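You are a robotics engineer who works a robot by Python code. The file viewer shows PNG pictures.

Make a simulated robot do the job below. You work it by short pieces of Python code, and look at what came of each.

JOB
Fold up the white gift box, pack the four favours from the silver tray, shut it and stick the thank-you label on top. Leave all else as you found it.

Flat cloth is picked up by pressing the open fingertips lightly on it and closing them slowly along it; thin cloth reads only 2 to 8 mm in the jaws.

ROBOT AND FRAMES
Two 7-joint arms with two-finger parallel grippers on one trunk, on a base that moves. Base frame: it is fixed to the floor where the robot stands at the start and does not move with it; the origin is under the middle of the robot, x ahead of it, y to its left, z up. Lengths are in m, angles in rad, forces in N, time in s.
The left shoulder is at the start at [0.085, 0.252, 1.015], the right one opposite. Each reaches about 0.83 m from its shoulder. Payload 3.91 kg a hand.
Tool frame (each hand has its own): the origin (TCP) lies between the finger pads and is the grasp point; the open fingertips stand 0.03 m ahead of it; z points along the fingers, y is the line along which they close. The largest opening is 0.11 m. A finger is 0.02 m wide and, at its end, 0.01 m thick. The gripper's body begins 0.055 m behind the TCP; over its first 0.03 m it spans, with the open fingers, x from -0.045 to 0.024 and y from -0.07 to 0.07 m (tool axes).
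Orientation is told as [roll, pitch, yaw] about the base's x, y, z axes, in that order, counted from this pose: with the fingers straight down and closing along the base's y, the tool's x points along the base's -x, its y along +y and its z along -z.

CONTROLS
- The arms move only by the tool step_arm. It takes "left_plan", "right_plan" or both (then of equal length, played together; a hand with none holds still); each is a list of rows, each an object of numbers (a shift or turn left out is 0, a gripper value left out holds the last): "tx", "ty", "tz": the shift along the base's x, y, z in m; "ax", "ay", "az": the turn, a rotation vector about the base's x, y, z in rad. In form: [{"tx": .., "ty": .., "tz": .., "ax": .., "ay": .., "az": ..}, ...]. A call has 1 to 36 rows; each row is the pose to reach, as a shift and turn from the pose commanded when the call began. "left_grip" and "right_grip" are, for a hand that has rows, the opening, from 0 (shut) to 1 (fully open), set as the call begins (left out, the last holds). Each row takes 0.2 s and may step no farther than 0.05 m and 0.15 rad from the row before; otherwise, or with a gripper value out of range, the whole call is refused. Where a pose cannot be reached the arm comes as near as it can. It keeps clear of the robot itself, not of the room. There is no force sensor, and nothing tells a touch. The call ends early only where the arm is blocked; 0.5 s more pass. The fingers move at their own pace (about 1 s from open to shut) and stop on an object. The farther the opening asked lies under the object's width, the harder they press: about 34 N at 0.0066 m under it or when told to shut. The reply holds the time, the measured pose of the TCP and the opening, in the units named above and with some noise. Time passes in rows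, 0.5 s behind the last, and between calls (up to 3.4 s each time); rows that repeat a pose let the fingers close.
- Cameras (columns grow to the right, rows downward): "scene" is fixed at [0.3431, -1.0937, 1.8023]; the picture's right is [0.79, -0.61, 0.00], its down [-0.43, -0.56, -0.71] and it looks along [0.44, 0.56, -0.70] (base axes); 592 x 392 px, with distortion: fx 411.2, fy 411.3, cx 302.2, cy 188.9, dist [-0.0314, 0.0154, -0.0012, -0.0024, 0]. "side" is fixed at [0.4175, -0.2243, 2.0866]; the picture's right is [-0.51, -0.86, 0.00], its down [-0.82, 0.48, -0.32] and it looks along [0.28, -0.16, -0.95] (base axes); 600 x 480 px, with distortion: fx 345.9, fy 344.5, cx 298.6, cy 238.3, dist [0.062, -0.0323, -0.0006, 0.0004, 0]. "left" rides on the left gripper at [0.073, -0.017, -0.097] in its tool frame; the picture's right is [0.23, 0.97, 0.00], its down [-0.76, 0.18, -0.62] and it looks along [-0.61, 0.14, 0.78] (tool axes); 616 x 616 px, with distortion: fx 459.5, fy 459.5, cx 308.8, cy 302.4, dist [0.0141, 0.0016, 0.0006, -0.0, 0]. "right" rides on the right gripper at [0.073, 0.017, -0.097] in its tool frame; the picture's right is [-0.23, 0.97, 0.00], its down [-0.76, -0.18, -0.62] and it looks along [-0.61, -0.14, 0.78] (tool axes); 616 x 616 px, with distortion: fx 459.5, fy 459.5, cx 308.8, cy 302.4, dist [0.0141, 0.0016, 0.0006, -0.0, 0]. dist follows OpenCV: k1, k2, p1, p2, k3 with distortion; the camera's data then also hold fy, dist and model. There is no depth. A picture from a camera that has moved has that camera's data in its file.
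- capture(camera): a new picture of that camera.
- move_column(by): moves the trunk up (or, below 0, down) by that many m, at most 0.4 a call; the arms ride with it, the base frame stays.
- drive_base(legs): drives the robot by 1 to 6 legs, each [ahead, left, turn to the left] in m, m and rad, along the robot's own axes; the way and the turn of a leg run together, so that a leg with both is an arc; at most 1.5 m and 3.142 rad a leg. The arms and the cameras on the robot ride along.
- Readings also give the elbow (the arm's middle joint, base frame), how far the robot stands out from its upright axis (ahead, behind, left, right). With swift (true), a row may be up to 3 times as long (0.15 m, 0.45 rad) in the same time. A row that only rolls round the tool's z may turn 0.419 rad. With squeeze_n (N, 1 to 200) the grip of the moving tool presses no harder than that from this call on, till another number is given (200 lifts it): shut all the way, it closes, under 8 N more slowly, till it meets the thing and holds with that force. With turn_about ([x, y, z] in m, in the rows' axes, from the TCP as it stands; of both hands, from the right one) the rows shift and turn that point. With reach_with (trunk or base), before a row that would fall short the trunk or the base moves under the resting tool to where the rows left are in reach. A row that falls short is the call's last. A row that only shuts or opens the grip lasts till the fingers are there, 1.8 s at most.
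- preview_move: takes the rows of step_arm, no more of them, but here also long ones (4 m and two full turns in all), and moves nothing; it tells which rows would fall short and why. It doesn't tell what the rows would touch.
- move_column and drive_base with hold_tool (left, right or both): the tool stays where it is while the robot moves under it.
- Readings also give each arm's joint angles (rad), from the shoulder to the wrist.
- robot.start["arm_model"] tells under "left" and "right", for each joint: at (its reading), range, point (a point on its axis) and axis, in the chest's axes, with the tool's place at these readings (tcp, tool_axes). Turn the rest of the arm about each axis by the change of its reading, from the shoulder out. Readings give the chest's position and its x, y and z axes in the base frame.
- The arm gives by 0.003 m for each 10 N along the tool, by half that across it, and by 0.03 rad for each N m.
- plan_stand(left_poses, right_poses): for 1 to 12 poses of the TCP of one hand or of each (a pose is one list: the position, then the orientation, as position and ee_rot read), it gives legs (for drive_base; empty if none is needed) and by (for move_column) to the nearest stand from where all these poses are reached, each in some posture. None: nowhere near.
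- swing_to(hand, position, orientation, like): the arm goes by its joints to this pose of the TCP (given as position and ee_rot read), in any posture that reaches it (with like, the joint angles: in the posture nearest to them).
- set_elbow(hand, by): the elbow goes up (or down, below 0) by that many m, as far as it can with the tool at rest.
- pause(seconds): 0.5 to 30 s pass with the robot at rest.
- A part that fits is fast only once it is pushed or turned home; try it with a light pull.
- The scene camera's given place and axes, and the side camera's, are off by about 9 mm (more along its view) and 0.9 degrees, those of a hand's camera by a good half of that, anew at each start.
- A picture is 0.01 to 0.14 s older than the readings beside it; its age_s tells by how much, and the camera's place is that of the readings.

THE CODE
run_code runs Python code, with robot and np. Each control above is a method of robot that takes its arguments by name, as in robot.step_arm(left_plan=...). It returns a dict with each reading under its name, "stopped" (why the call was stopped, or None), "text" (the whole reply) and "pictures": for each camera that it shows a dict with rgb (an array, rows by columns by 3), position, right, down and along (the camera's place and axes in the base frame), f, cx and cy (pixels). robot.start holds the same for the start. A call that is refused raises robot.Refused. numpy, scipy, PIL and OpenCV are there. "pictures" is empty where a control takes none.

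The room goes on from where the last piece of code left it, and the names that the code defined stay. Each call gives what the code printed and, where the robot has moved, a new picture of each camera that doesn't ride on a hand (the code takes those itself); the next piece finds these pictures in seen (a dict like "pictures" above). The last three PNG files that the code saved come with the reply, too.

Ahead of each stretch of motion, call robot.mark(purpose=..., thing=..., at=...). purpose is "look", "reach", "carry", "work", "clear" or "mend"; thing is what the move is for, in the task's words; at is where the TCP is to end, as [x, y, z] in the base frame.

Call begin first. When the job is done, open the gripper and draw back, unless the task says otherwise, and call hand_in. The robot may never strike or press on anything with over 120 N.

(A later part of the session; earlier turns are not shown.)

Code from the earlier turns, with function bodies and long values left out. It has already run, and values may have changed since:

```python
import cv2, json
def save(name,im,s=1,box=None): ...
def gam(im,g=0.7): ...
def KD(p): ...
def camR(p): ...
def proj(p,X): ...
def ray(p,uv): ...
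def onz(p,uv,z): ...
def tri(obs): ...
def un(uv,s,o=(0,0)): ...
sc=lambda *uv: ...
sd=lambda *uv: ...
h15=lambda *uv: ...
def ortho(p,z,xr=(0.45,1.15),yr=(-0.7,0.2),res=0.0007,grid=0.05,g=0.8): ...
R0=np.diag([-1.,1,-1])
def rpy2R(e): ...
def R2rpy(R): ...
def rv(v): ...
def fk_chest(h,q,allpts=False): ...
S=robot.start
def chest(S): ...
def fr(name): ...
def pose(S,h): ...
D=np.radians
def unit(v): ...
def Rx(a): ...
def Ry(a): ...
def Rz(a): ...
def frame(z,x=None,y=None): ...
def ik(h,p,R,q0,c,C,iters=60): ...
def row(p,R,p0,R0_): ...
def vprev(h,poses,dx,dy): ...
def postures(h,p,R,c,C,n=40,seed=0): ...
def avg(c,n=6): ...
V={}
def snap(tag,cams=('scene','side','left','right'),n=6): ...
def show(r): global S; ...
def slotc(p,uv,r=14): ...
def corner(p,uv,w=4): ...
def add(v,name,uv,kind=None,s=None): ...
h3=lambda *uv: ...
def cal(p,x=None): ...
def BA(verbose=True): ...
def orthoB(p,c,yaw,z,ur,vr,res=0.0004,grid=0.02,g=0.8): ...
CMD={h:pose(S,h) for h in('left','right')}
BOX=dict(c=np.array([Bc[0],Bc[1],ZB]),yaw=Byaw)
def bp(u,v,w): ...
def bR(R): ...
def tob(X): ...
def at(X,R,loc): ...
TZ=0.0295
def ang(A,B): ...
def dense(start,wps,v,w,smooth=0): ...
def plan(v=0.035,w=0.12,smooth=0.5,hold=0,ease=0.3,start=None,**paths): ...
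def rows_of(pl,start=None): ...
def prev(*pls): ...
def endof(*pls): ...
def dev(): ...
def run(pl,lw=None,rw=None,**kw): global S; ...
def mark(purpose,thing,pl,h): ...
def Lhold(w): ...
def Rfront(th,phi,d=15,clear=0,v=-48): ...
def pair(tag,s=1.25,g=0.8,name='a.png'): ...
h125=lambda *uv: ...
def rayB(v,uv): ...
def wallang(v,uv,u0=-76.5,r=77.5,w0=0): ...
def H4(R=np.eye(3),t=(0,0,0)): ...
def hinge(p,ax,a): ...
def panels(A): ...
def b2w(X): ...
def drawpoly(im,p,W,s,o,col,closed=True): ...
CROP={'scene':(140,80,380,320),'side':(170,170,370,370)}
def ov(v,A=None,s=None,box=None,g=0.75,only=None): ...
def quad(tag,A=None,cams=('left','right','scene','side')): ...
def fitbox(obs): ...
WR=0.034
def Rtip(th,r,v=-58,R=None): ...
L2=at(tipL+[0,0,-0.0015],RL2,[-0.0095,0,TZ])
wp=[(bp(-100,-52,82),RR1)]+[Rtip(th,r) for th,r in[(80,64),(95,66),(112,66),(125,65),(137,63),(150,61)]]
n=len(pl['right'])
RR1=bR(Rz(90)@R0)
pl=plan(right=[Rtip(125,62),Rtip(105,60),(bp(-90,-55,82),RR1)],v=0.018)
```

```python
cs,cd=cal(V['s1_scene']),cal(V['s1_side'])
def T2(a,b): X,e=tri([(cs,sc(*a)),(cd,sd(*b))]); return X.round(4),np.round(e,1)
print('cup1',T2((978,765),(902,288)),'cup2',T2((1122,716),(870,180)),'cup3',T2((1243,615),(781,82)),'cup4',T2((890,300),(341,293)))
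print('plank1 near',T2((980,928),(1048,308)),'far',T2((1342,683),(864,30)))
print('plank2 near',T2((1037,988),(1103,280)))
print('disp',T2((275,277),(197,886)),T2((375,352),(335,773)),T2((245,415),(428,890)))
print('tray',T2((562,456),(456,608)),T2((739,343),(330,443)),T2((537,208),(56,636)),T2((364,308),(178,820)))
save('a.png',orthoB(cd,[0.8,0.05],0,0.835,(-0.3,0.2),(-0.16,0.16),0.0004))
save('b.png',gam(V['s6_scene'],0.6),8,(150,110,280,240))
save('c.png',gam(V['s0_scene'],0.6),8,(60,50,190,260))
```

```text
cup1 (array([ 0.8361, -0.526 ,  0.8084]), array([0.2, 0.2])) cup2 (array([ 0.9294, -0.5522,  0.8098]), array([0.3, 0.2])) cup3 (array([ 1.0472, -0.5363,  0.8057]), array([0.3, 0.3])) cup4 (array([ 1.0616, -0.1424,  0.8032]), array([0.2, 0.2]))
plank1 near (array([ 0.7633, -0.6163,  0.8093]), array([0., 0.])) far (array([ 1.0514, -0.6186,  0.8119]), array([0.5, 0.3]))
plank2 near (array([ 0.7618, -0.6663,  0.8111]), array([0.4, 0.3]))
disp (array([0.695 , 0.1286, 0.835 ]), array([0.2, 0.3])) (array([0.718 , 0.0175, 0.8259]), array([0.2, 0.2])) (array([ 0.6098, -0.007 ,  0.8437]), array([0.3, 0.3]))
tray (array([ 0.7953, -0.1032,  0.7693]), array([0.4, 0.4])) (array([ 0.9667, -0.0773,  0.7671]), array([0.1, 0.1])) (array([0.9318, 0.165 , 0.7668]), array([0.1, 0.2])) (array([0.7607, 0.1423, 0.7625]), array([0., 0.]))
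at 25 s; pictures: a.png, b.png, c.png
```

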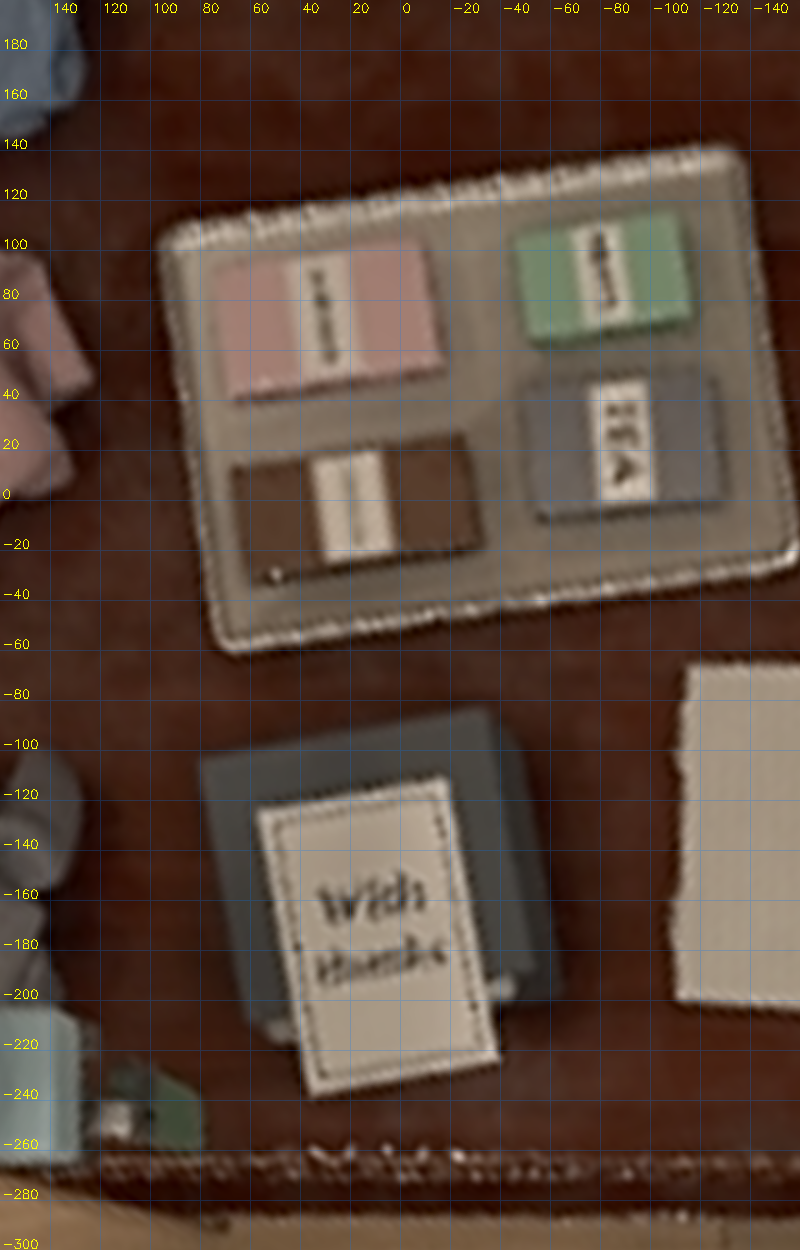

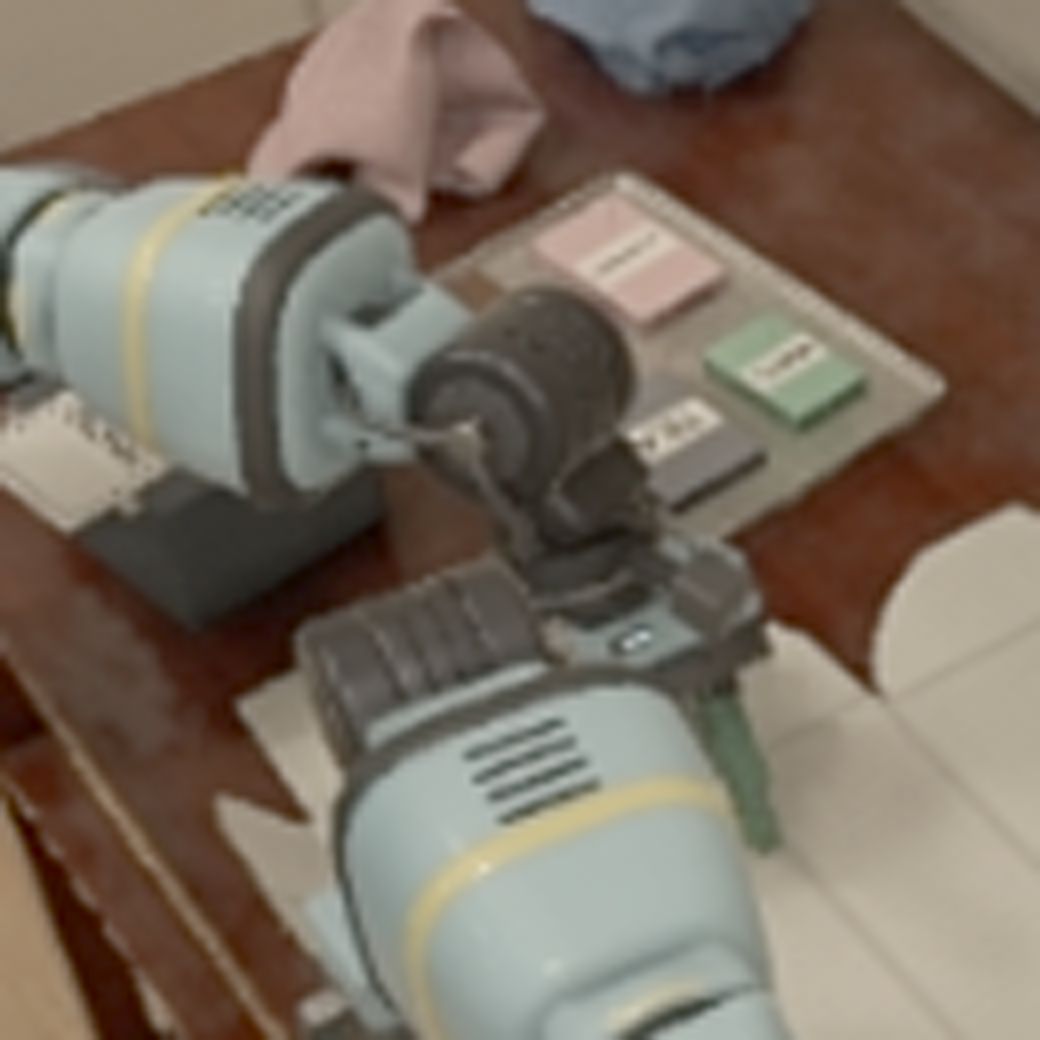

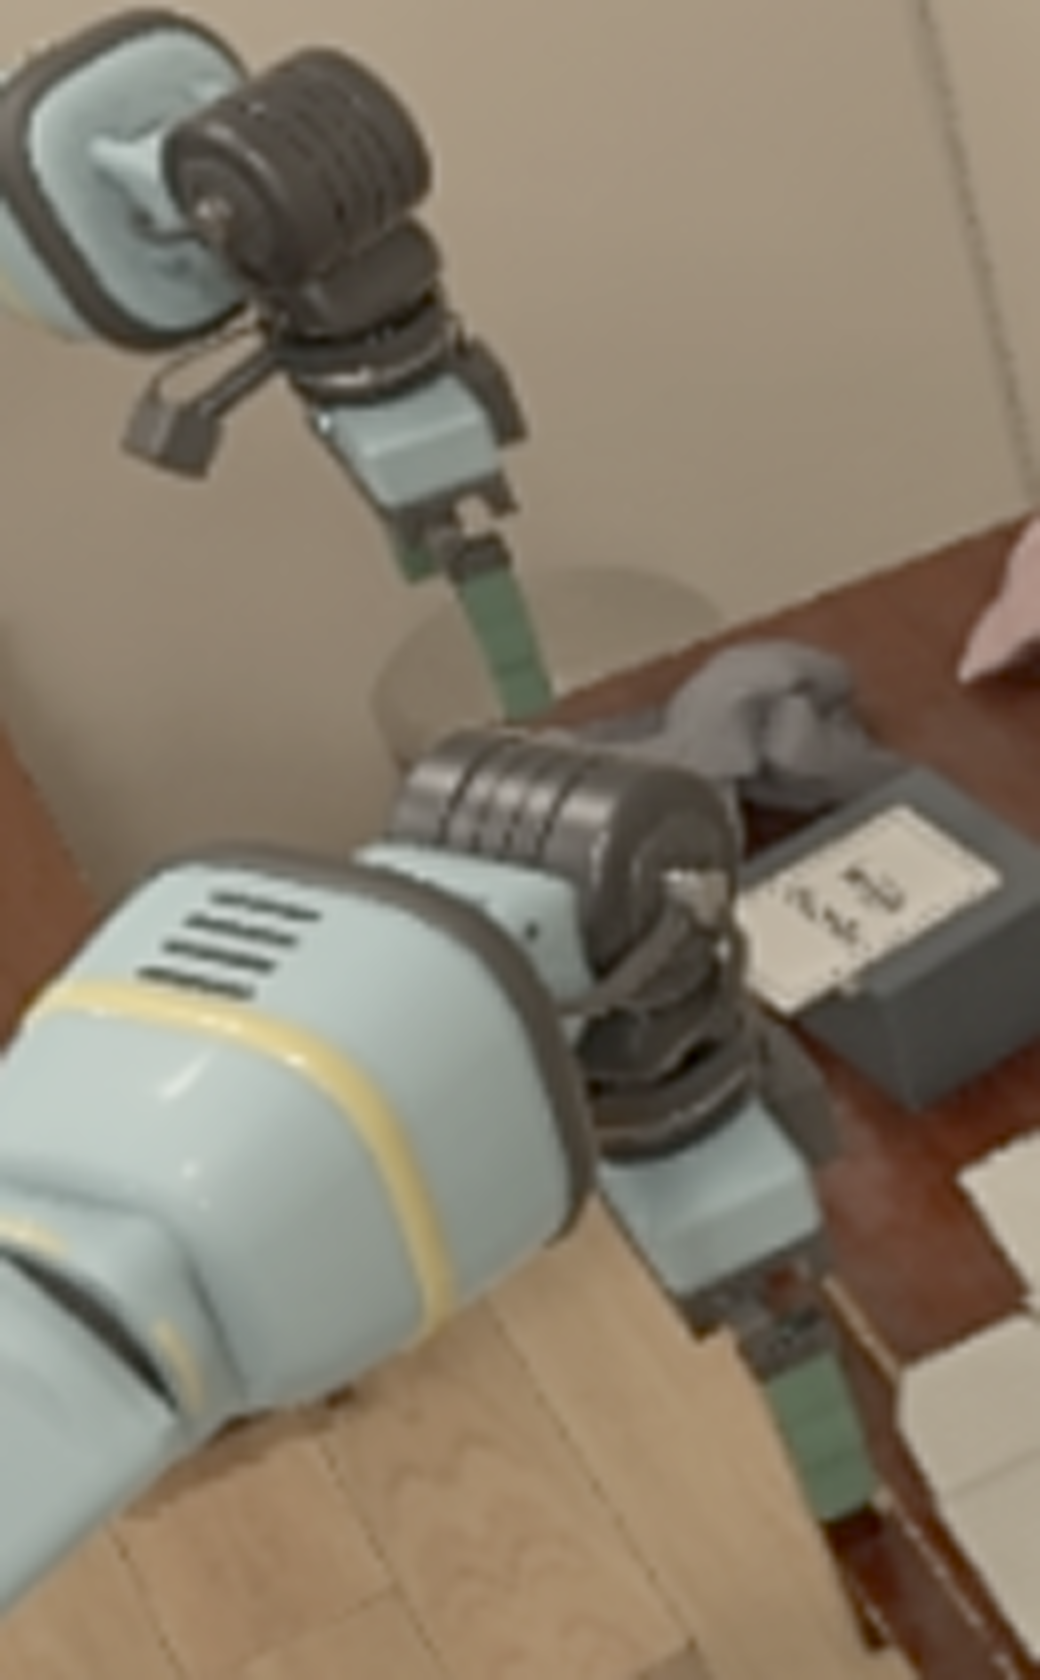

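```python
def boxpts(x,y,z,d=0.008):
    g=[np.linspace(a,b,max(2,int(np.ceil((b-a)/d))+1)) for a,b in(x,y,z)]
    G=np.array(np.meshgrid(*g,indexing='ij')); m=np.ones(G.shape[1:],bool); m[1:-1,1:-1,1:-1]=False
    return G[:,m].T
def gpts(h,w):
    o={}; sy=-1 if h=='left' else 1
    for s,n in((1,'f+'),(-1,'f-')):
        a=np.r_[boxpts((-.0095,.0095),(w/2,w/2+.009),(0.008,TZ),0.004),boxpts((-.011,.011),(w/2,w/2+.017),(-.02,0.008),0.005),boxpts((-.012,.012),(w/2,w/2+.022),(-.055,-.02),0.006)]
        o[n]=a*[1,s,1]
    o['body']=np.r_[boxpts((-.024,.024),(-.07,.07),(-.115,-.055)),boxpts((-.045,-.024),(-.04,.04),(-.125,-.055)),boxpts((-.04,.04),(-.04,.04),(-.228,-.115),0.012)]
    o['cam']=np.r_[boxpts((.060,.096),(sy*.017-.016,sy*.017+.016),(-.122,-.088)),boxpts((.04,.07),(sy*.012-.006,sy*.012+.006),(-.135,-.11))]
    return o
def sdbox(X,c,hs,yaw=0):
    Q=np.abs((X-np.array(c))@Rz(yaw))-hs
    return np.linalg.norm(np.maximum(Q,0),axis=1)+np.minimum(Q.max(1),0)
def sdcyl(X,c,r,top):
    a=np.linalg.norm(X[:,:2]-c,axis=1)-r; b=X[:,2]-top
    return np.hypot(np.maximum(a,0),np.maximum(b,0))+np.minimum(np.maximum(a,b),0)
OB={'table':lambda X:sdbox(X,(0.843,-0.4,0.4),(0.3,0.9,0.36)),
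    'disp':lambda X:sdbox(X,(0.652,0.063,0.78),(0.058,0.062,0.056),10),
    'label':lambda X:sdbox(X,(0.626,0.058,0.835),(0.058,0.038,0.001),10),
    'tray':lambda X:sdbox(X,(0.863,0.032,0.76),(0.088,0.124,0.01),8),
    'fav':lambda X:sdbox(X,(0.865,0.035,0.76),(0.068,0.102,0.022),8),
    'cup1':lambda X:sdcyl(X,(0.836,-0.526),0.023,0.81),'cup2':lambda X:sdcyl(X,(0.929,-0.552),0.023,0.81),
    'rack':lambda X:sdbox(X,(0.907,-0.642,0.76),(0.147,0.045,0.052)),
    'wtray':lambda X:sdbox(X,(0.83,-0.9,0.76),(0.3,0.195,0.06))}
def sdpanel(X,Pn):
    o=Pn[0]; n=np.cross(Pn[1]-o,Pn[2]-o); 
    k=2
    while np.linalg.norm(n)<1e-9: k+=1; n=np.cross(Pn[1]-o,Pn[k]-o)
    n=unit(n); e1=unit(Pn[1]-o); e2=np.cross(n,e1)
    Y=np.c_[(X-o)@e1,(X-o)@e2]; Q=np.c_[(Pn-o)@e1,(Pn-o)@e2]; dn=(X-o)@n
    dm=np.full(len(X),1e9); ins=np.zeros(len(X),bool)
    for a,b in zip(Q,np.roll(Q,-1,0)):
        t=np.clip((Y-a)@(b-a)/((b-a)@(b-a)),0,1); dm=np.minimum(dm,np.linalg.norm(Y-a-t[:,None]*(b-a),axis=1))
        if a[1]!=b[1]: ins^=((a[1]>Y[:,1])!=(b[1]>Y[:,1]))&(Y[:,0]<a[0]+(Y[:,1]-a[1])*(b[0]-a[0])/(b[1]-a[1]))
    return np.hypot(np.where(ins,0,dm),dn)
def clear(h,ps,w,A=None,TB=None,thr=0.012,skip=()):
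    best={}; G=gpts(h,w)
    for i,(p,R) in enumerate(ps):
        Ai=A[i] if isinstance(A,list) else A; Ti=TB[i] if isinstance(TB,list) else TB
        PN={} if Ai is None else {n:b2w(X if Ti is None else X@Ti[:3,:3].T+Ti[:3,3]) for n,X in panels(Ai).items() if not n.startswith('slot') and n not in skip}
        for g,Y in G.items():
            X=Y@R.T+p
            for n,f in list(OB.items())+[(n,(lambda X,Pn=Pn:sdpanel(X,Pn))) for n,Pn in PN.items()]:
                d=f(X).min()
                if d<best.get((g,n),(thr,))[0]: best[(g,n)]=(d,i)
    print(h,'close:',', '.join('%s-%s %.0f@%d'%(k[0],k[1],v[0]*1000,v[1]) for k,v in sorted(best.items(),key=lambda kv:kv[1][0])))
def armclear(h,ps,shift=(0,0,0),q=None):
    c,C=chest(S); q=np.array(S[h+'_joint angles']) if q is None else q; best={}; info=[]
    for i,(p,R) in enumerate(ps):
        q,e=ik(h,p,R,q,c+shift,C); pts=fk_chest(h,q,True)[2]@C.T+c+shift; el,wr=pts[3],pts[5]
        for s,r in [(0.08,.07),(0.11,.072),(0.14,.068),(0.18,.055),(0.22,.045),(0.26,.05),(0.309,.055)]:
            X=(wr+unit(el-wr)*s)[None]
            for n,f in OB.items():
                d=f(X)[0]-r
                if d<best.get(n,(0.05,))[0]: best[n]=(d,i)
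        info.append((e,q,el,wr))
    print(h,'arm:',{k:(round(v[0]*1000),v[1]) for k,v in best.items()},'maxerr %.4f'%max(a[0] for a in info))
    for i in np.unique(np.linspace(0,len(ps)-1,6).astype(int)): print('   ',i,info[i][1].round(2),'el',info[i][2].round(2),'wr',info[i][3].round(2))
    return q
def TBf(psi,du=0,dv=0,vp=-180): return H4(t=(du,dv,0))@hinge((0,vp,-2.7),(1,0,0),psi)
def inbox(M,tip,Rl,loc=(0,0,TZ)):
    return at(bp(*(M@np.r_[tip,1])[:3]),bR(M[:3,:3]@Rl),loc)
SIG=22
def Lback(T,th,off=0,tip=(76.5+52,91,-1.3)):
    Rl=frame([-np.sin(D(SIG)),-np.cos(D(SIG)),0],x=[1,0,0])
    return inbox(T@hinge((76.5,0,0),(0,-1,0),th),np.array(tip)+[0,off,0],Rl)
def Rfp(T,th,v=30,a=42):
    Rl=frame([1,0,0],x=[0,-1,0])
    return inbox(T@hinge((-76.5,0,0),(0,1,0),th),(-76.5-a,v,-1.3),Rl)
PSI=14; DU,DV=-15,8
T1=TBf(PSI,DU,DV)
ins=[Lback(T1,0,o) for o in np.linspace(100,0,8)]
clear('left',ins,0.03,dict(F=74),T1)
ths=[0,15,30,45,60,75,90,105,125,100,78]; psis=[14,14,13,12,10,8,8,8,8,4,0]
Ts=[TBf(p,DU*(1-min(i/5,1)),DV*(1-min(i/5,1))) for i,p in enumerate(psis)]
sw=[Lback(T,t) for T,t in zip(Ts,ths)]
clear('left',sw,0.003,[dict(F=74,B=t) for t in ths],Ts,skip=('B','eBL'))
pre=Lback(T1,0,100); 
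m1=plan(left=[(CMD['left'][0]+[0,0.005,0.03],CMD['left'][1]),(pre[0]+[-0.09,0,0.01],pre[1])],right=[Rfp(TBf(0),74,-45),Rfp(TBf(0),74)])
q=armclear('left',m1['left']); armclear('left',ins+sw,shift=(0.09,0,0),q=q)
prev(m1)
armclear('right',[Rfp(TBf(0),74),Rfp(T1,74)],shift=(0.09,0,0))
```

```text
left close: body-eBL 2@7, cam-dL 2@7
left close: cam-dL 2@7, f+-dL 10@6, f--dL 10@6, body-oL 11@8
left arm: {'disp': (13, 16), 'label': (14, 16)} maxerr 0.0000
    0 [ 2.13  0.39 -1.58  1.39 -1.4   1.26 -0.63] el [0.52 0.05 1.  ] wr [ 0.72 -0.19  0.99]
    3 [ 2.12  0.42 -1.53  1.31 -1.25  1.36 -0.61] el [0.52 0.06 1.  ] wr [ 0.74 -0.16  1.  ]
    6 [ 2.08  0.46 -1.47  1.17 -1.03  1.48 -0.54] el [0.52 0.07 0.99] wr [ 0.77 -0.11  0.99]
    9 [ 2.02  0.5  -1.42  1.03 -0.81  1.59 -0.39] el [0.51 0.08 0.97] wr [ 0.79 -0.04  0.96]
    12 [ 1.96  0.56 -1.38  0.96 -0.63  1.65 -0.21] el [0.5  0.1  0.96] wr [0.79 0.01 0.94]
    16 [ 1.89  0.64 -1.34  0.97 -0.45  1.63 -0.01] el [0.48 0.13 0.94] wr [0.78 0.06 0.91]
left arm: {'disp': (-11, 18), 'label': (-11, 18), 'fav': (36, 7), 'tray': (48, 7)} maxerr 0.0002
    0 [ 1.88  0.64 -1.35  0.95 -0.46  1.63 -0.03] el [0.57 0.12 0.94] wr [0.87 0.06 0.9 ]
    3 [ 1.86  0.58 -1.35  0.98 -0.47  1.55 -0.02] el [0.58 0.11 0.93] wr [0.87 0.02 0.89]
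    7 [ 1.85  0.49 -1.37  0.99 -0.48  1.45 -0.01] el [0.59 0.08 0.92] wr [ 0.87 -0.04  0.88]
    10 [ 1.91  0.54 -1.33  1.15 -0.66  1.35 -0.32] el [0.59 0.09 0.94] wr [ 0.86 -0.05  0.93]
    14 [ 1.82  0.79 -1.24  1.73 -1.05  0.9  -0.91] el [0.54 0.17 0.94] wr [ 0.75 -0.05  0.96]
    18 [ 1.69  0.75 -1.22  1.55 -0.81  0.97 -1.07] el [0.53 0.15 0.9 ] wr [ 0.78 -0.03  0.89]
rows [17] -> every row is in reach
right arm: {} maxerr 0.0001
    0 [ 2.39  0.17 -1.74  2.19  1.41 -1.46  0.46] el [ 0.62 -0.58  1.08] wr [ 0.53 -0.3   1.01]
    1 [ 2.41  0.37 -1.61  2.37  1.39 -1.35  0.51] el [ 0.61 -0.65  1.09] wr [ 0.51 -0.36  1.06]
at 25 s; pictures: scene, side
```

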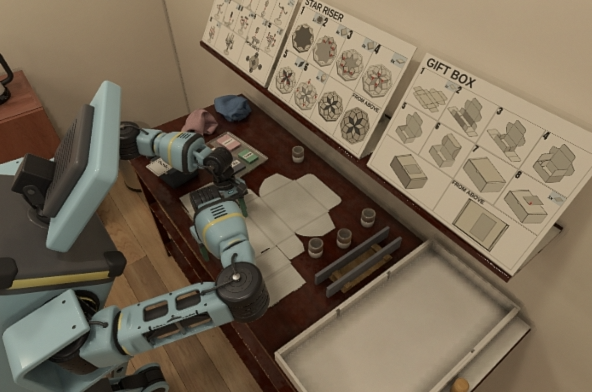

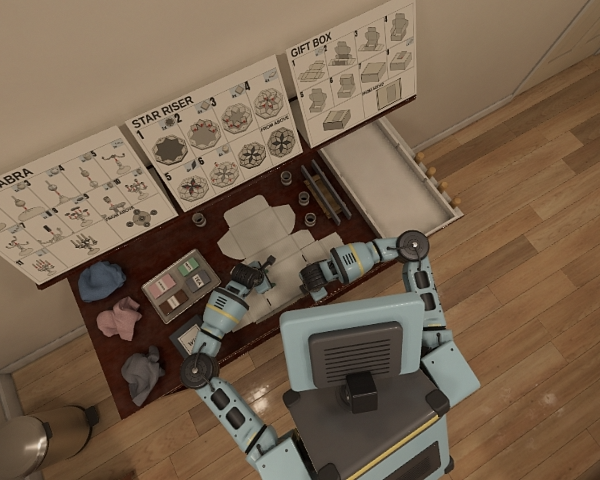

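```python
m1=plan(left=[(CMD['left'][0]+[0,0.008,0.035],CMD['left'][1]),(pre[0]+[-0.09,0,0.05],pre[1])],right=[(*Rfp(TBf(0),74,-45),0.01),Rfp(TBf(0),74)])
clear('left',m1['left'][1:],0.04,dict(F=74)); clear('right',m1['right'],0.03,dict(F=74),thr=0.008)
prev(m1)
mark('reach','back wall of the gift box',m1,'left')
run(m1,lw=0.03,rw=0.03)
r=robot.set_elbow(hand='left',by=0.09); S=r; print(r['stopped']); dev()
snap('s9'); quad('s9',dict(F=74))
```

```text
left close: 
right close: f+-F 8@0
rows [17] -> every row is in reach
EXTRA ["left joints allow a turn about the tool's z of: [3.316, -3.316]", "right joints allow a turn about the tool's z of: [2.967, -3.142]"]
t 29.1 chest [ 0.1901 -0.3029  1.0285]
  left box [ 35.6 215.6 145.3] dev mm [1.1 1.  0.3] rot [ 0.    -0.001 -0.002] w 0.0298 q [ 1.93  0.66 -1.29  1.01 -0.46  1.64  0.08] el [0.48 0.13 0.95]
  right box [-98.7  30.7  69.6] dev mm [-1.2  0.7  1.2] rot [ 0.003  0.001 -0.003] w 0.03 q [ 2.34  0.22 -1.74  1.94  1.4  -1.43  0.17] el [ 0.54 -0.6   1.07]
None
  left box [ 35.7 215.3 145.2] dev mm [1.2 0.7 0.2] rot [-0.001 -0.001 -0.002] w 0.0298 q [ 2.34  0.61 -2.16  1.01  0.15  1.58 -0.26] el [0.49 0.12 1.04]
  right box [-98.5  31.   69.6] dev mm [-1.   1.   1.2] rot [ 0.003  0.001 -0.003] w 0.03 q [ 2.35  0.22 -1.74  1.94  1.4  -1.43  0.17] el [ 0.53 -0.6   1.06]
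at 31 s; pictures: scene, side, a.png, b.png
```

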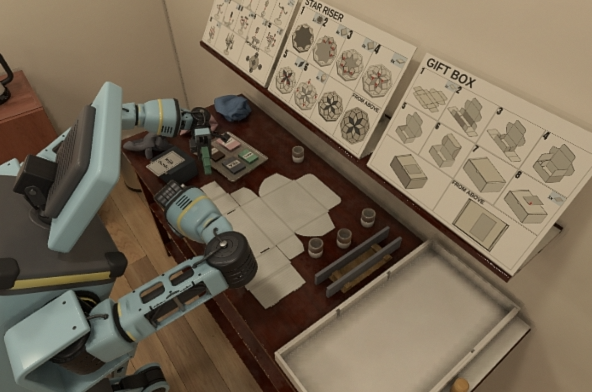

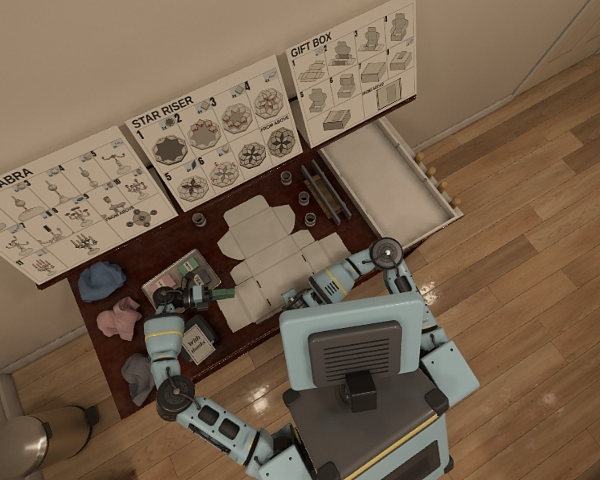

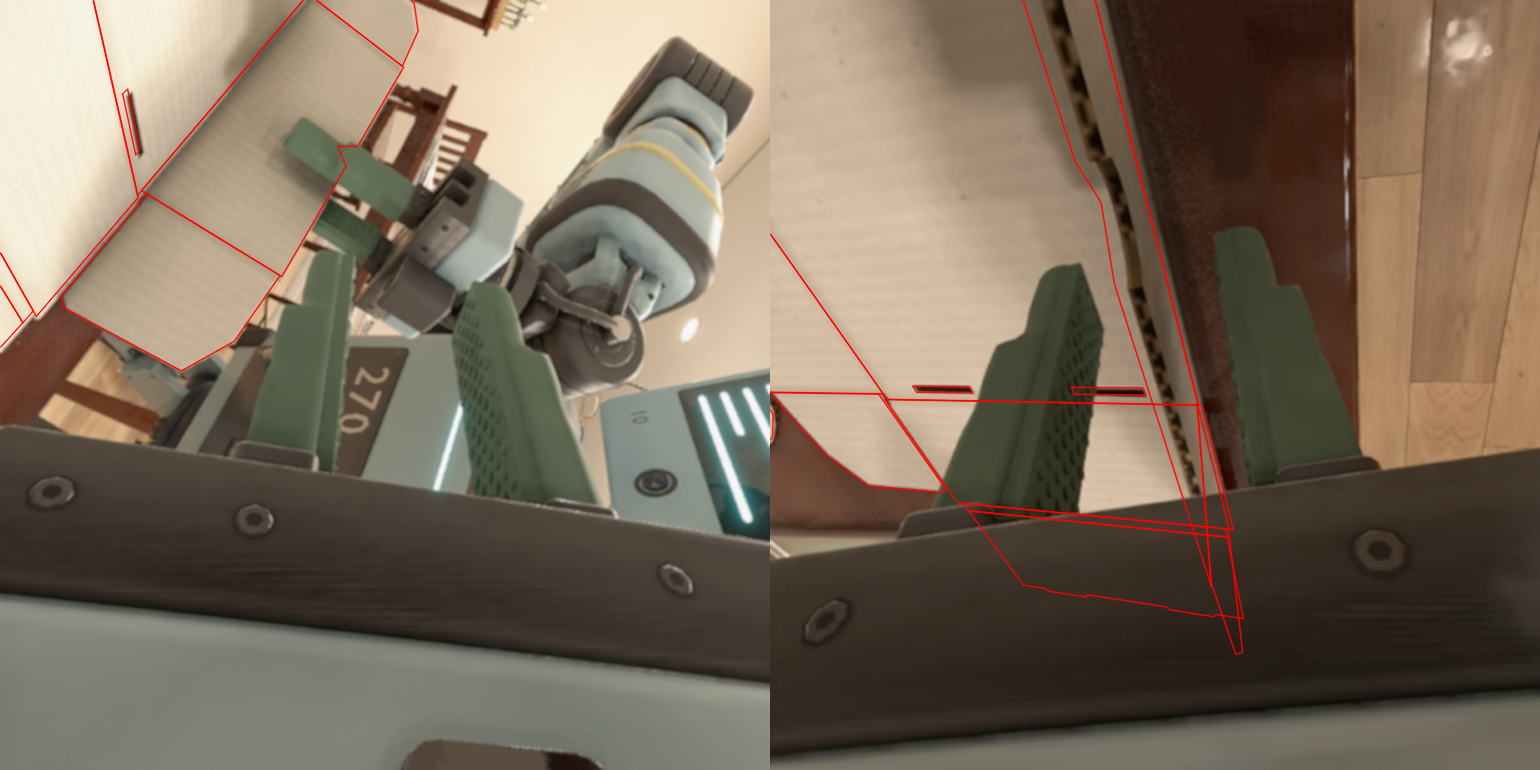

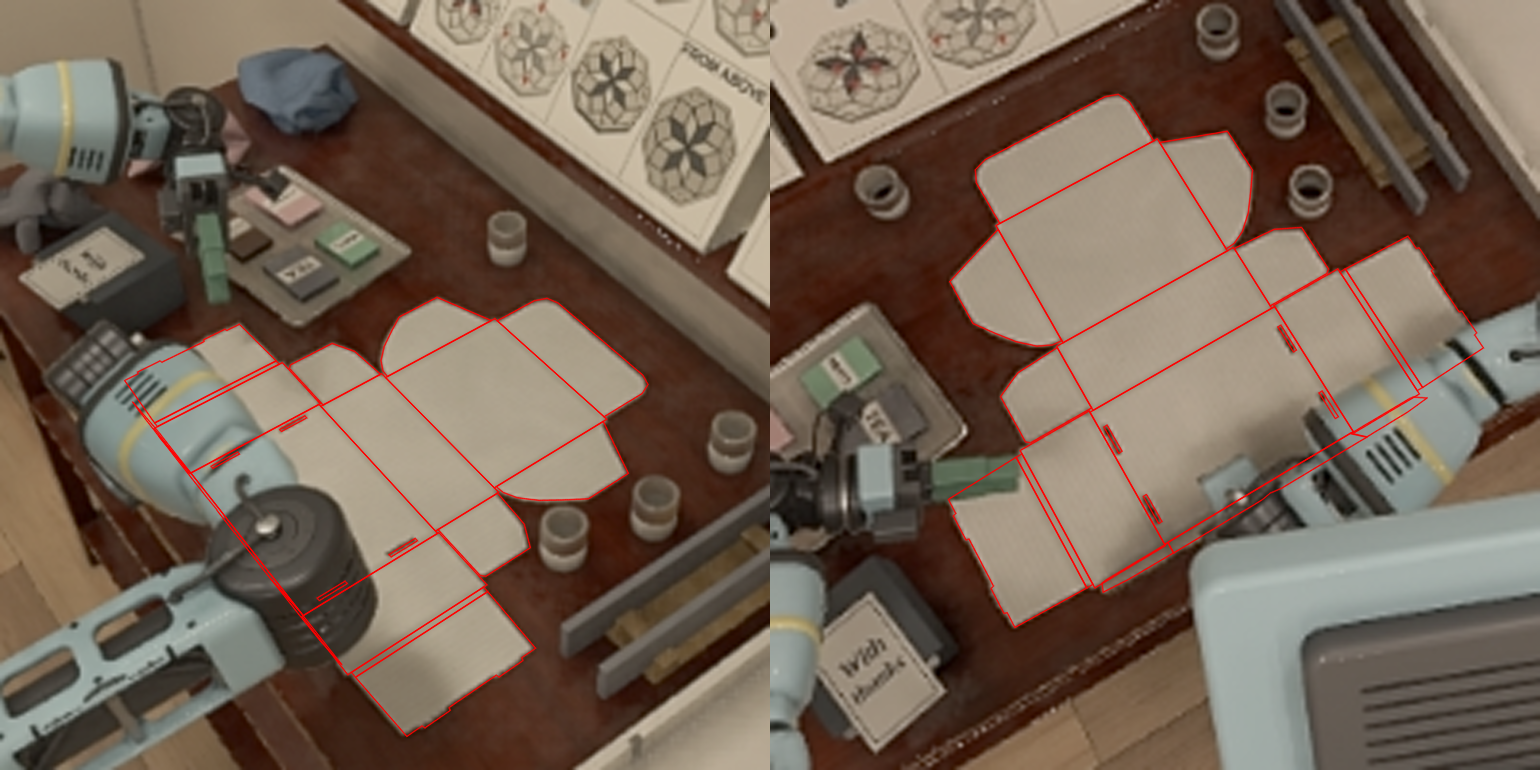

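```python
sh=np.array([-0.09,0,0])
a=Rfp(TBf(0),73); b=Rfp(T1,73)
pl=plan(right=[(a[0]+sh,a[1]),(b[0]+sh,b[1])]); prev(pl)
pl=plan(left=[(p+sh,R) for p,R in ins+sw]); prev(pl)
q=armclear('left',ins+sw,shift=(0.09,0,0))
```

```text
rows [6] -> every row is in reach
rows [33] -> every row is in reach
left arm: {'disp': (14, 18), 'label': (21, 18)} maxerr 0.0002
    0 [ 2.24  0.59 -2.17  0.97  0.14  1.58 -0.34] el [0.59 0.11 1.02] wr [0.87 0.06 0.9 ]
    3 [ 2.23  0.53 -2.16  1.    0.15  1.49 -0.34] el [0.6  0.1  1.01] wr [0.87 0.02 0.89]
    7 [ 2.2   0.44 -2.14  1.01  0.17  1.39 -0.34] el [0.61 0.07 1.  ] wr [ 0.87 -0.04  0.88]
    10 [ 2.31  0.49 -2.1   1.16 -0.    1.23 -0.69] el [0.6  0.08 1.04] wr [ 0.86 -0.05  0.93]
    14 [ 2.38  0.77 -2.    1.74 -0.37  0.62 -1.37] el [0.55 0.16 1.05] wr [ 0.75 -0.05  0.96]
    18 [ 2.14  0.76 -1.87  1.56 -0.24  0.79 -1.45] el [0.56 0.16 0.99] wr [ 0.78 -0.03  0.89]
at 31 s; pictures: scene, side
```

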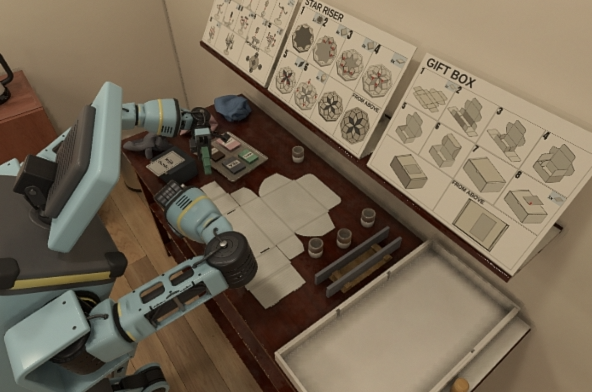

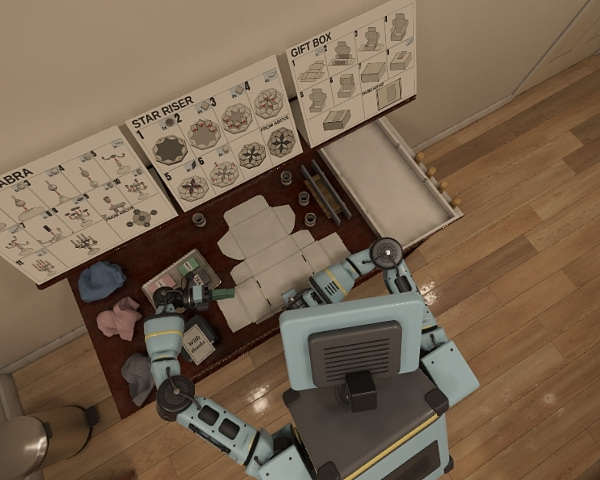

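```python
robot.mark(purpose='reach',thing='back wall of the gift box',at=[float(x) for x in CMD['left'][0]+[0.09,0,0]])
r=robot.drive_base(legs=[[0.087,0,0]],hold_tool='right'); S=r; print(r['text'])
for h in CMD: CMD[h]=pose(S,h)
dev()
snap('s10'); quad('s10',dict(F=72))
```

```text
t: 33.1
left_position: [0.7982, -0.1095, 0.9077]
left_ee_rot: [1.344, -0.09, 2.772]
left_gripper_width: 0.0298
left_joint angles: [2.349, 0.606, -2.185, 1.014, 0.166, 1.585, -0.272]
left_elbow: [0.5803, 0.1193, 1.0453]
right_position: [0.5777, -0.2937, 0.8305]
right_ee_rot: [-0.278, -0.002, 1.574]
right_gripper_width: 0.03
right_joint angles: [2.368, 0.169, -1.719, 2.183, 1.401, -1.487, 0.454]
right_elbow: [0.6219, -0.5832, 1.0705]
trunk travel left (down, up): [-0.274, 0.241]
robot x, y, heading: [0.2101, -0.3078, -0.001]
stands out: [0.725, 0.319, 0.498, 0.349]
chest position: [0.278, -0.303, 1.0252]
chest axes: [[0.819, 0.0008, -0.5737], [-0.0011, 1.0, -0.0001], [0.5737, 0.0006, 0.819]]
  left box [122.9 215.2 145. ] dev mm [0. 0. 0.] rot [0. 0. 0.] w 0.0298 q [ 2.35  0.61 -2.18  1.01  0.17  1.58 -0.27] el [0.58 0.12 1.05]
  right box [-98.5  32.1  67.8] dev mm [0. 0. 0.] rot [0. 0. 0.] w 0.03 q [ 2.37  0.17 -1.72  2.18  1.4  -1.49  0.45] el [ 0.62 -0.58  1.07]
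at 33 s; pictures: scene, side, a.png, b.png
```

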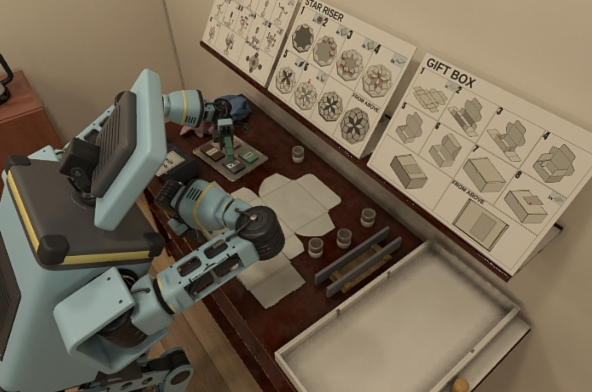

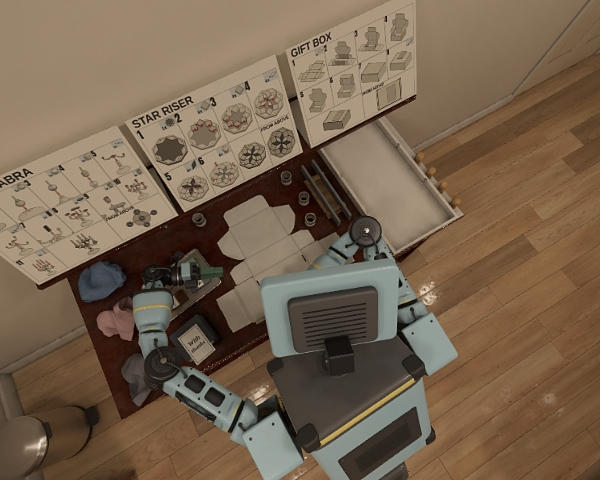

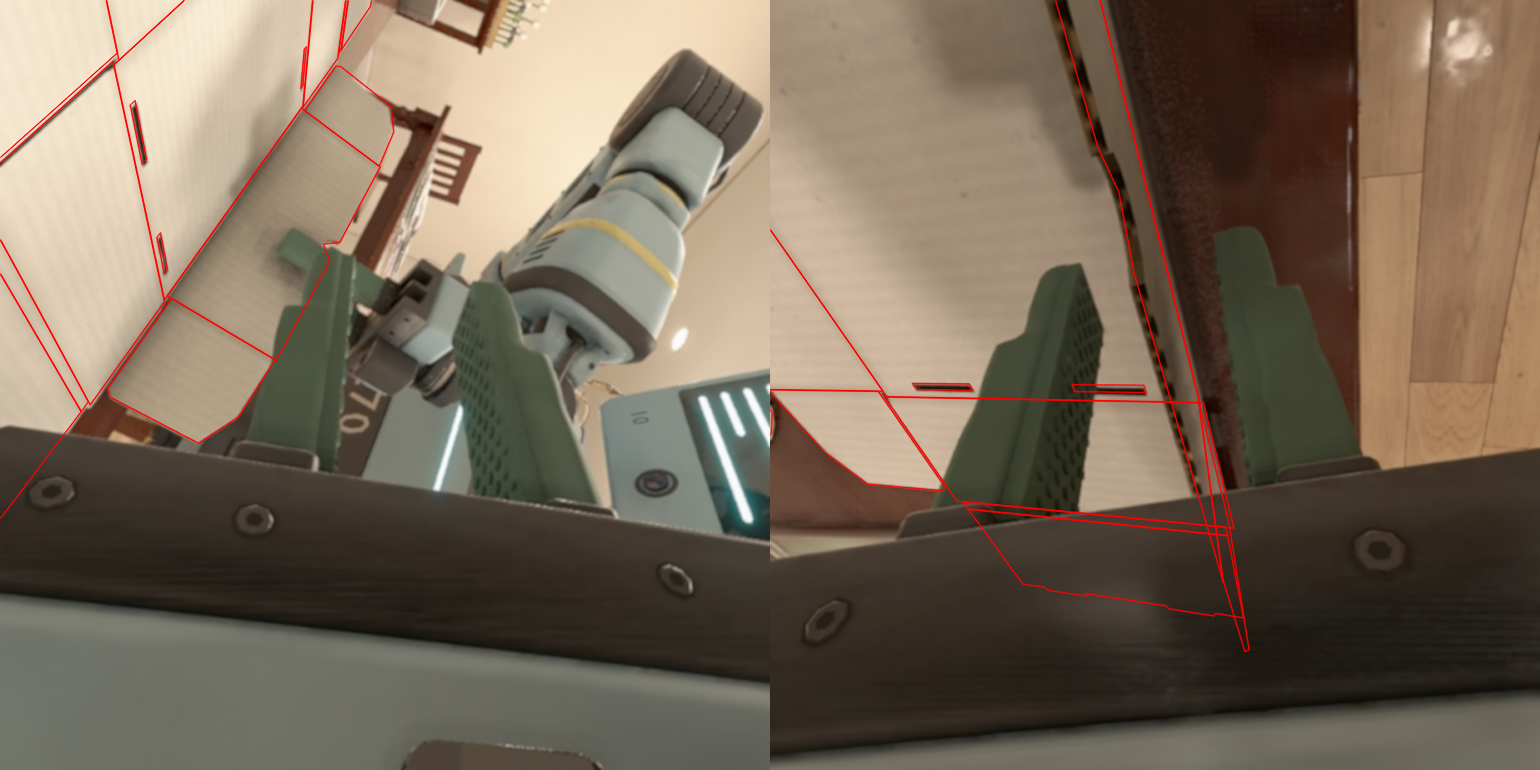

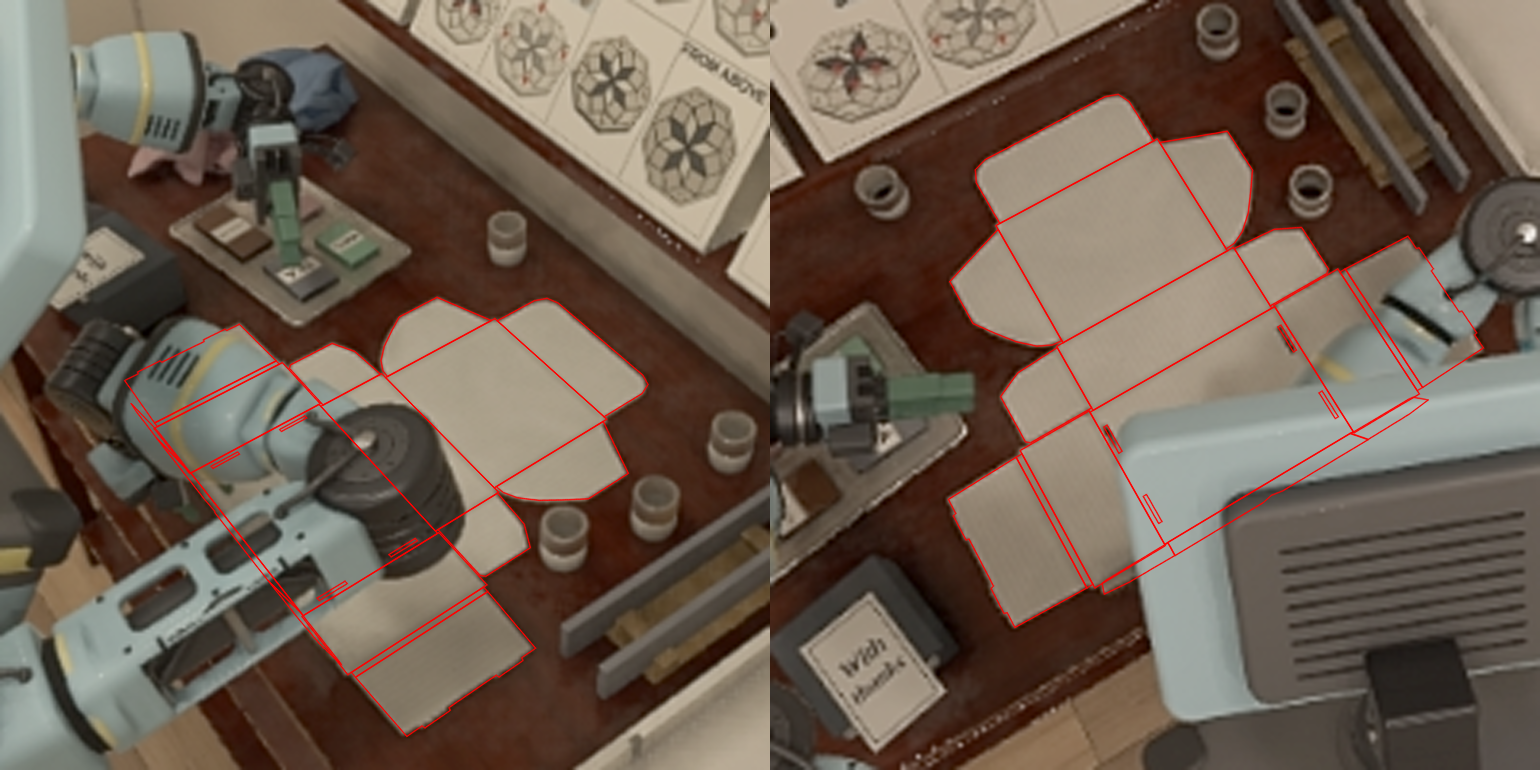

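```python
def W4(T):
    B=H4(Rz(BOX['yaw']),BOX['c']); Tm=T.copy(); Tm[:3,3]*=0.001
    return B@Tm@np.linalg.inv(B)
def app(M,ps): return (M[:3,:3]@ps[0]+M[:3,3],M[:3,:3]@ps[1])
pre=Lback(T1,0,108)
pl=plan(left=[pre],v=0.014); pl['right']=[CMD['right']]*len(pl['left'])
mark('reach','front wall of the gift box',pl,'right')
run(pl,rw=0.0)
G0=CMD['right']
pl=plan(right=[app(W4(TBf(PSI*s,DU*s,DV*s)),G0) for s in np.linspace(0.1,1,10)],v=0.01,w=0.04)
prev(pl)
mark('work','tip the gift box blank to get at its back wall',pl,'right')
run(pl)
def ov(v,A=None,s=None,box=None,g=0.75,only=None,T=None):
    p=cal(V[v]); box=box or CROP.get(p['cam'],(0,0,616,616)); s=s or 770/(box[2]-box[0])
    im=cv2.resize(gam(p,g)[box[1]:box[3],box[0]:box[2]],None,fx=s,fy=s,interpolation=cv2.INTER_CUBIC)
    if A is not None:
        for n,X in panels(A).items():
            if T is not None: X=X@T[:3,:3].T+T[:3,3]
            if only is None or n in only: drawpoly(im,p,b2w(X),s,np.array(box[:2]),(255,0,0))
    return im
def quad(tag,A=None,cams=('left','right','scene','side'),T=None,g=0.75):
    ims=[ov(tag+'_'+c,A,T=T,g=g) for c in cams]
    save('a.png',np.concatenate(ims[:2],1))
    if len(ims)>2: save('b.png',np.concatenate(ims[2:],1))
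snap('s11'); quad('s11',dict(F=74),T=T1)
```

```text
EXTRA ["left joints allow a turn about the tool's z of: [2.967, -3.491]", "right joints allow a turn about the tool's z of: [2.618, -3.491]"]
t 34.3 chest [ 0.2753 -0.3041  1.0278]
  left box [123.  221.3  97.9] dev mm [-1.5 -0.6  0.9] rot [-0.001 -0.004  0.001] w 0.0298 q [ 2.22  0.59 -2.11  0.93  0.09  1.61 -0.32] el [0.58 0.11 1.01]
  right box [-98.8  32.   67.4] dev mm [-0.3 -0.1 -0.4] rot [ 0.001 -0.002 -0.   ] w 0.0023 q [ 2.37  0.17 -1.72  2.18  1.4  -1.48  0.46] el [ 0.62 -0.58  1.07]
rows [7] -> every row is in reach
EXTRA ["right joints allow a turn about the tool's z of: [2.618, -3.491]"]
t 36.1 chest [ 0.2753 -0.3041  1.0278]
  left box [122.9 221.5  97.9] dev mm [-1.6 -0.4  0.9] rot [-0.001 -0.004  0.001] w 0.0298 q [ 2.22  0.6  -2.11  0.93  0.09  1.6  -0.32] el [0.58 0.11 1.01]
  right box [-114.6   16.5  118.8] dev mm [-1.2 -0.2  1.8] rot [-0.001 -0.005 -0.001] w 0.0023 q [ 2.38  0.36 -1.57  2.37  1.39 -1.39  0.5 ] el [ 0.61 -0.65  1.08]
at 36 s; pictures: scene, side, a.png, b.png
```

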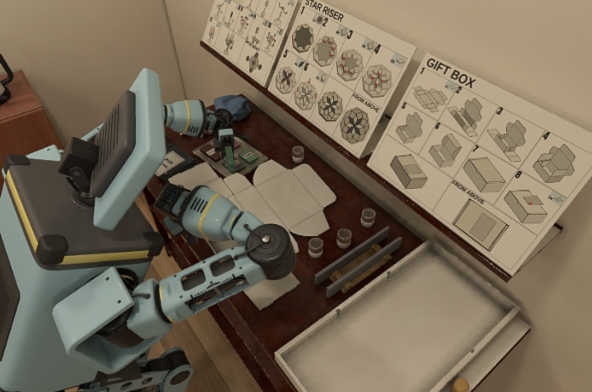

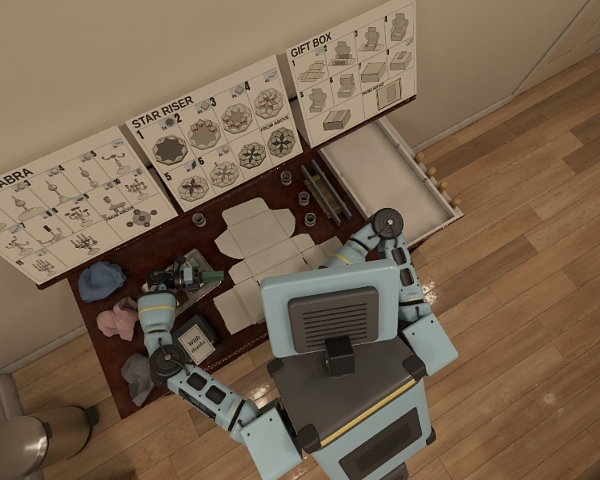

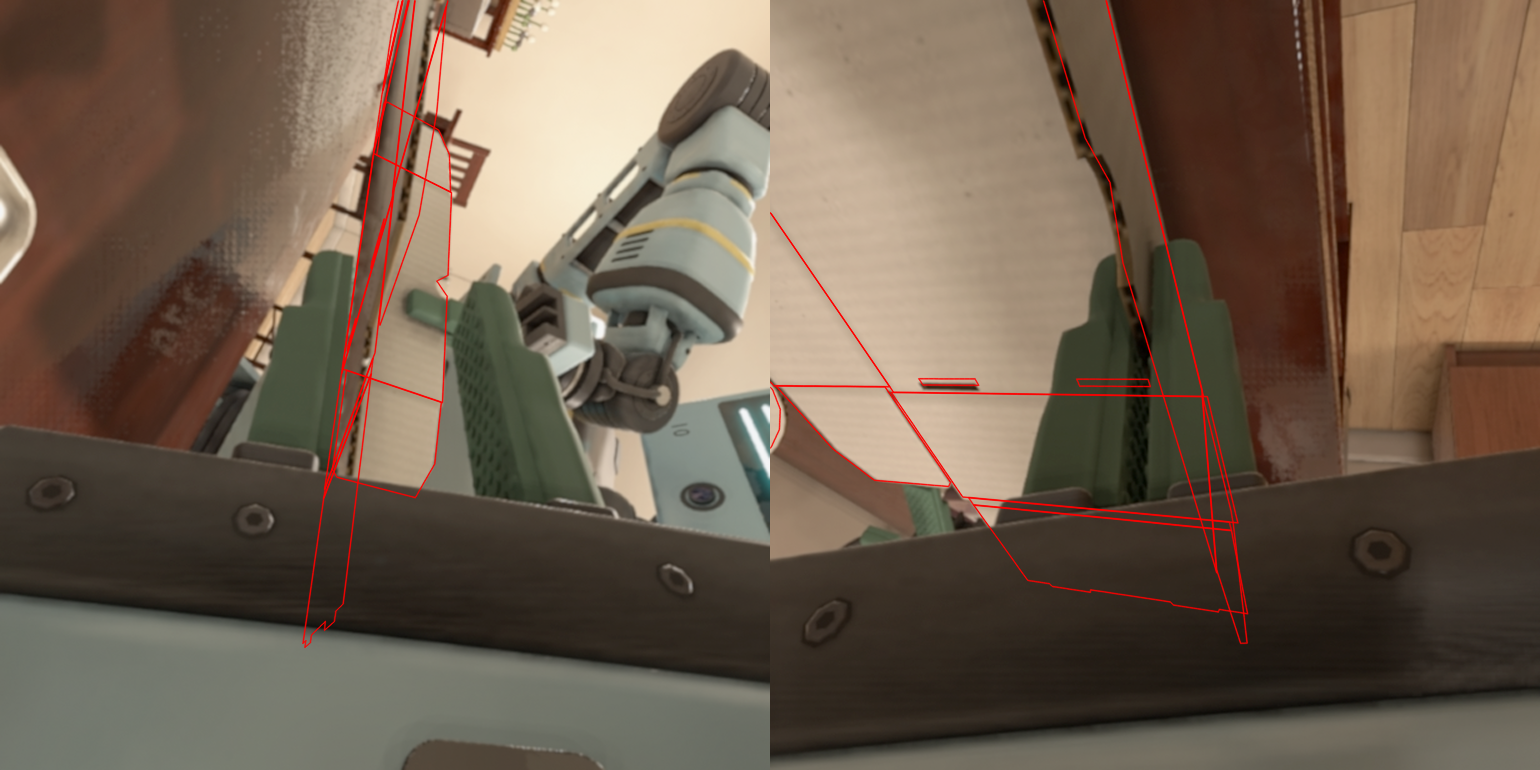

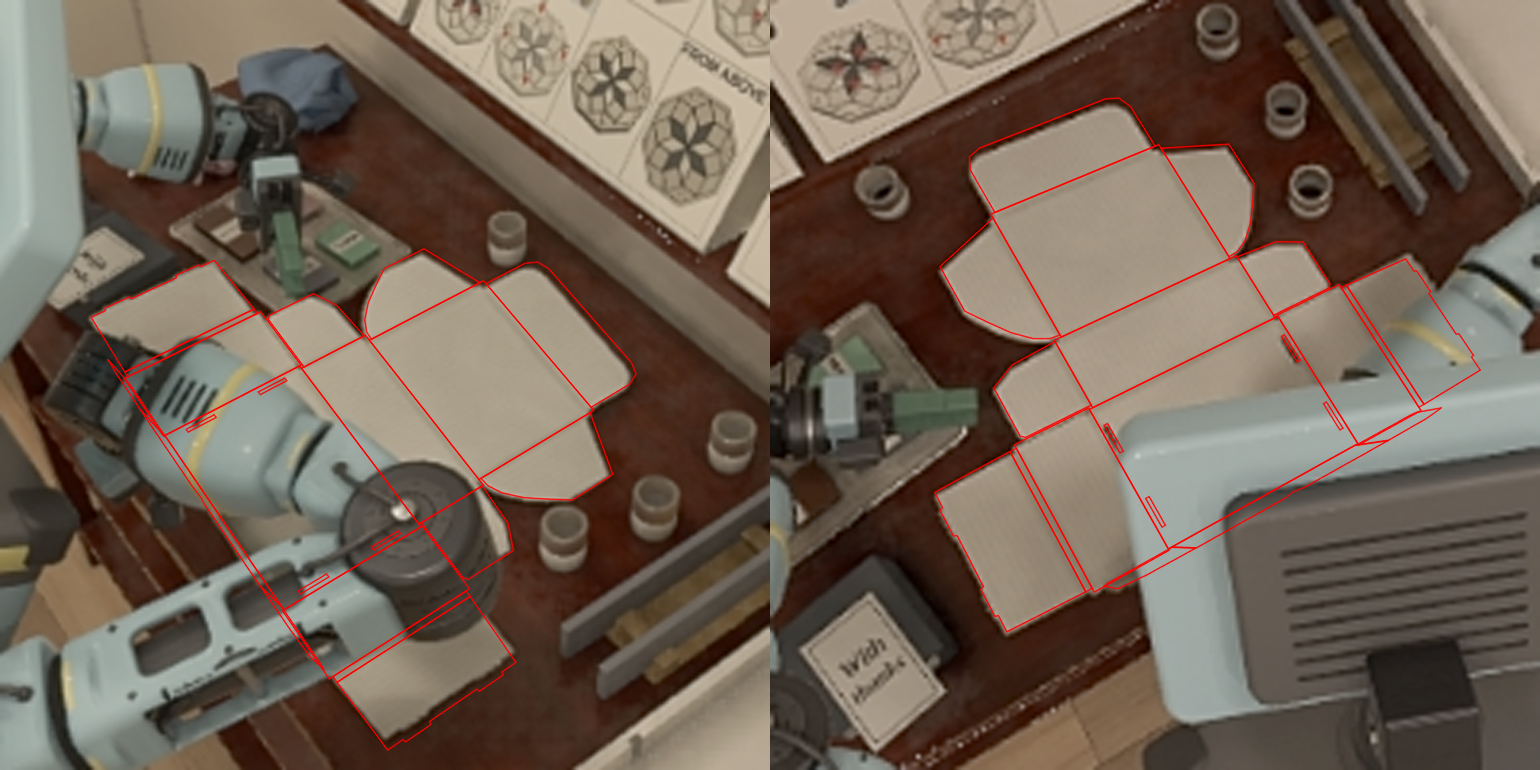

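```python
save('a.png',np.concatenate([ov('s11_left',None,3.2,(230,0,400,400)),ov('s11_left',dict(F=74),3.2,(230,0,400,400),only=('eBL',),T=T1),ov('s11_left',dict(F=74),3.2,(230,0,400,400),only=('iL','dL'),T=T1)],1))
save('b.png',ov('s11_scene',dict(F=74),9,(160,140,290,230),T=T1,only=('eBL','dL','iL','B','lid')))
```

```text
at 36 s; pictures: a.png, b.png
```

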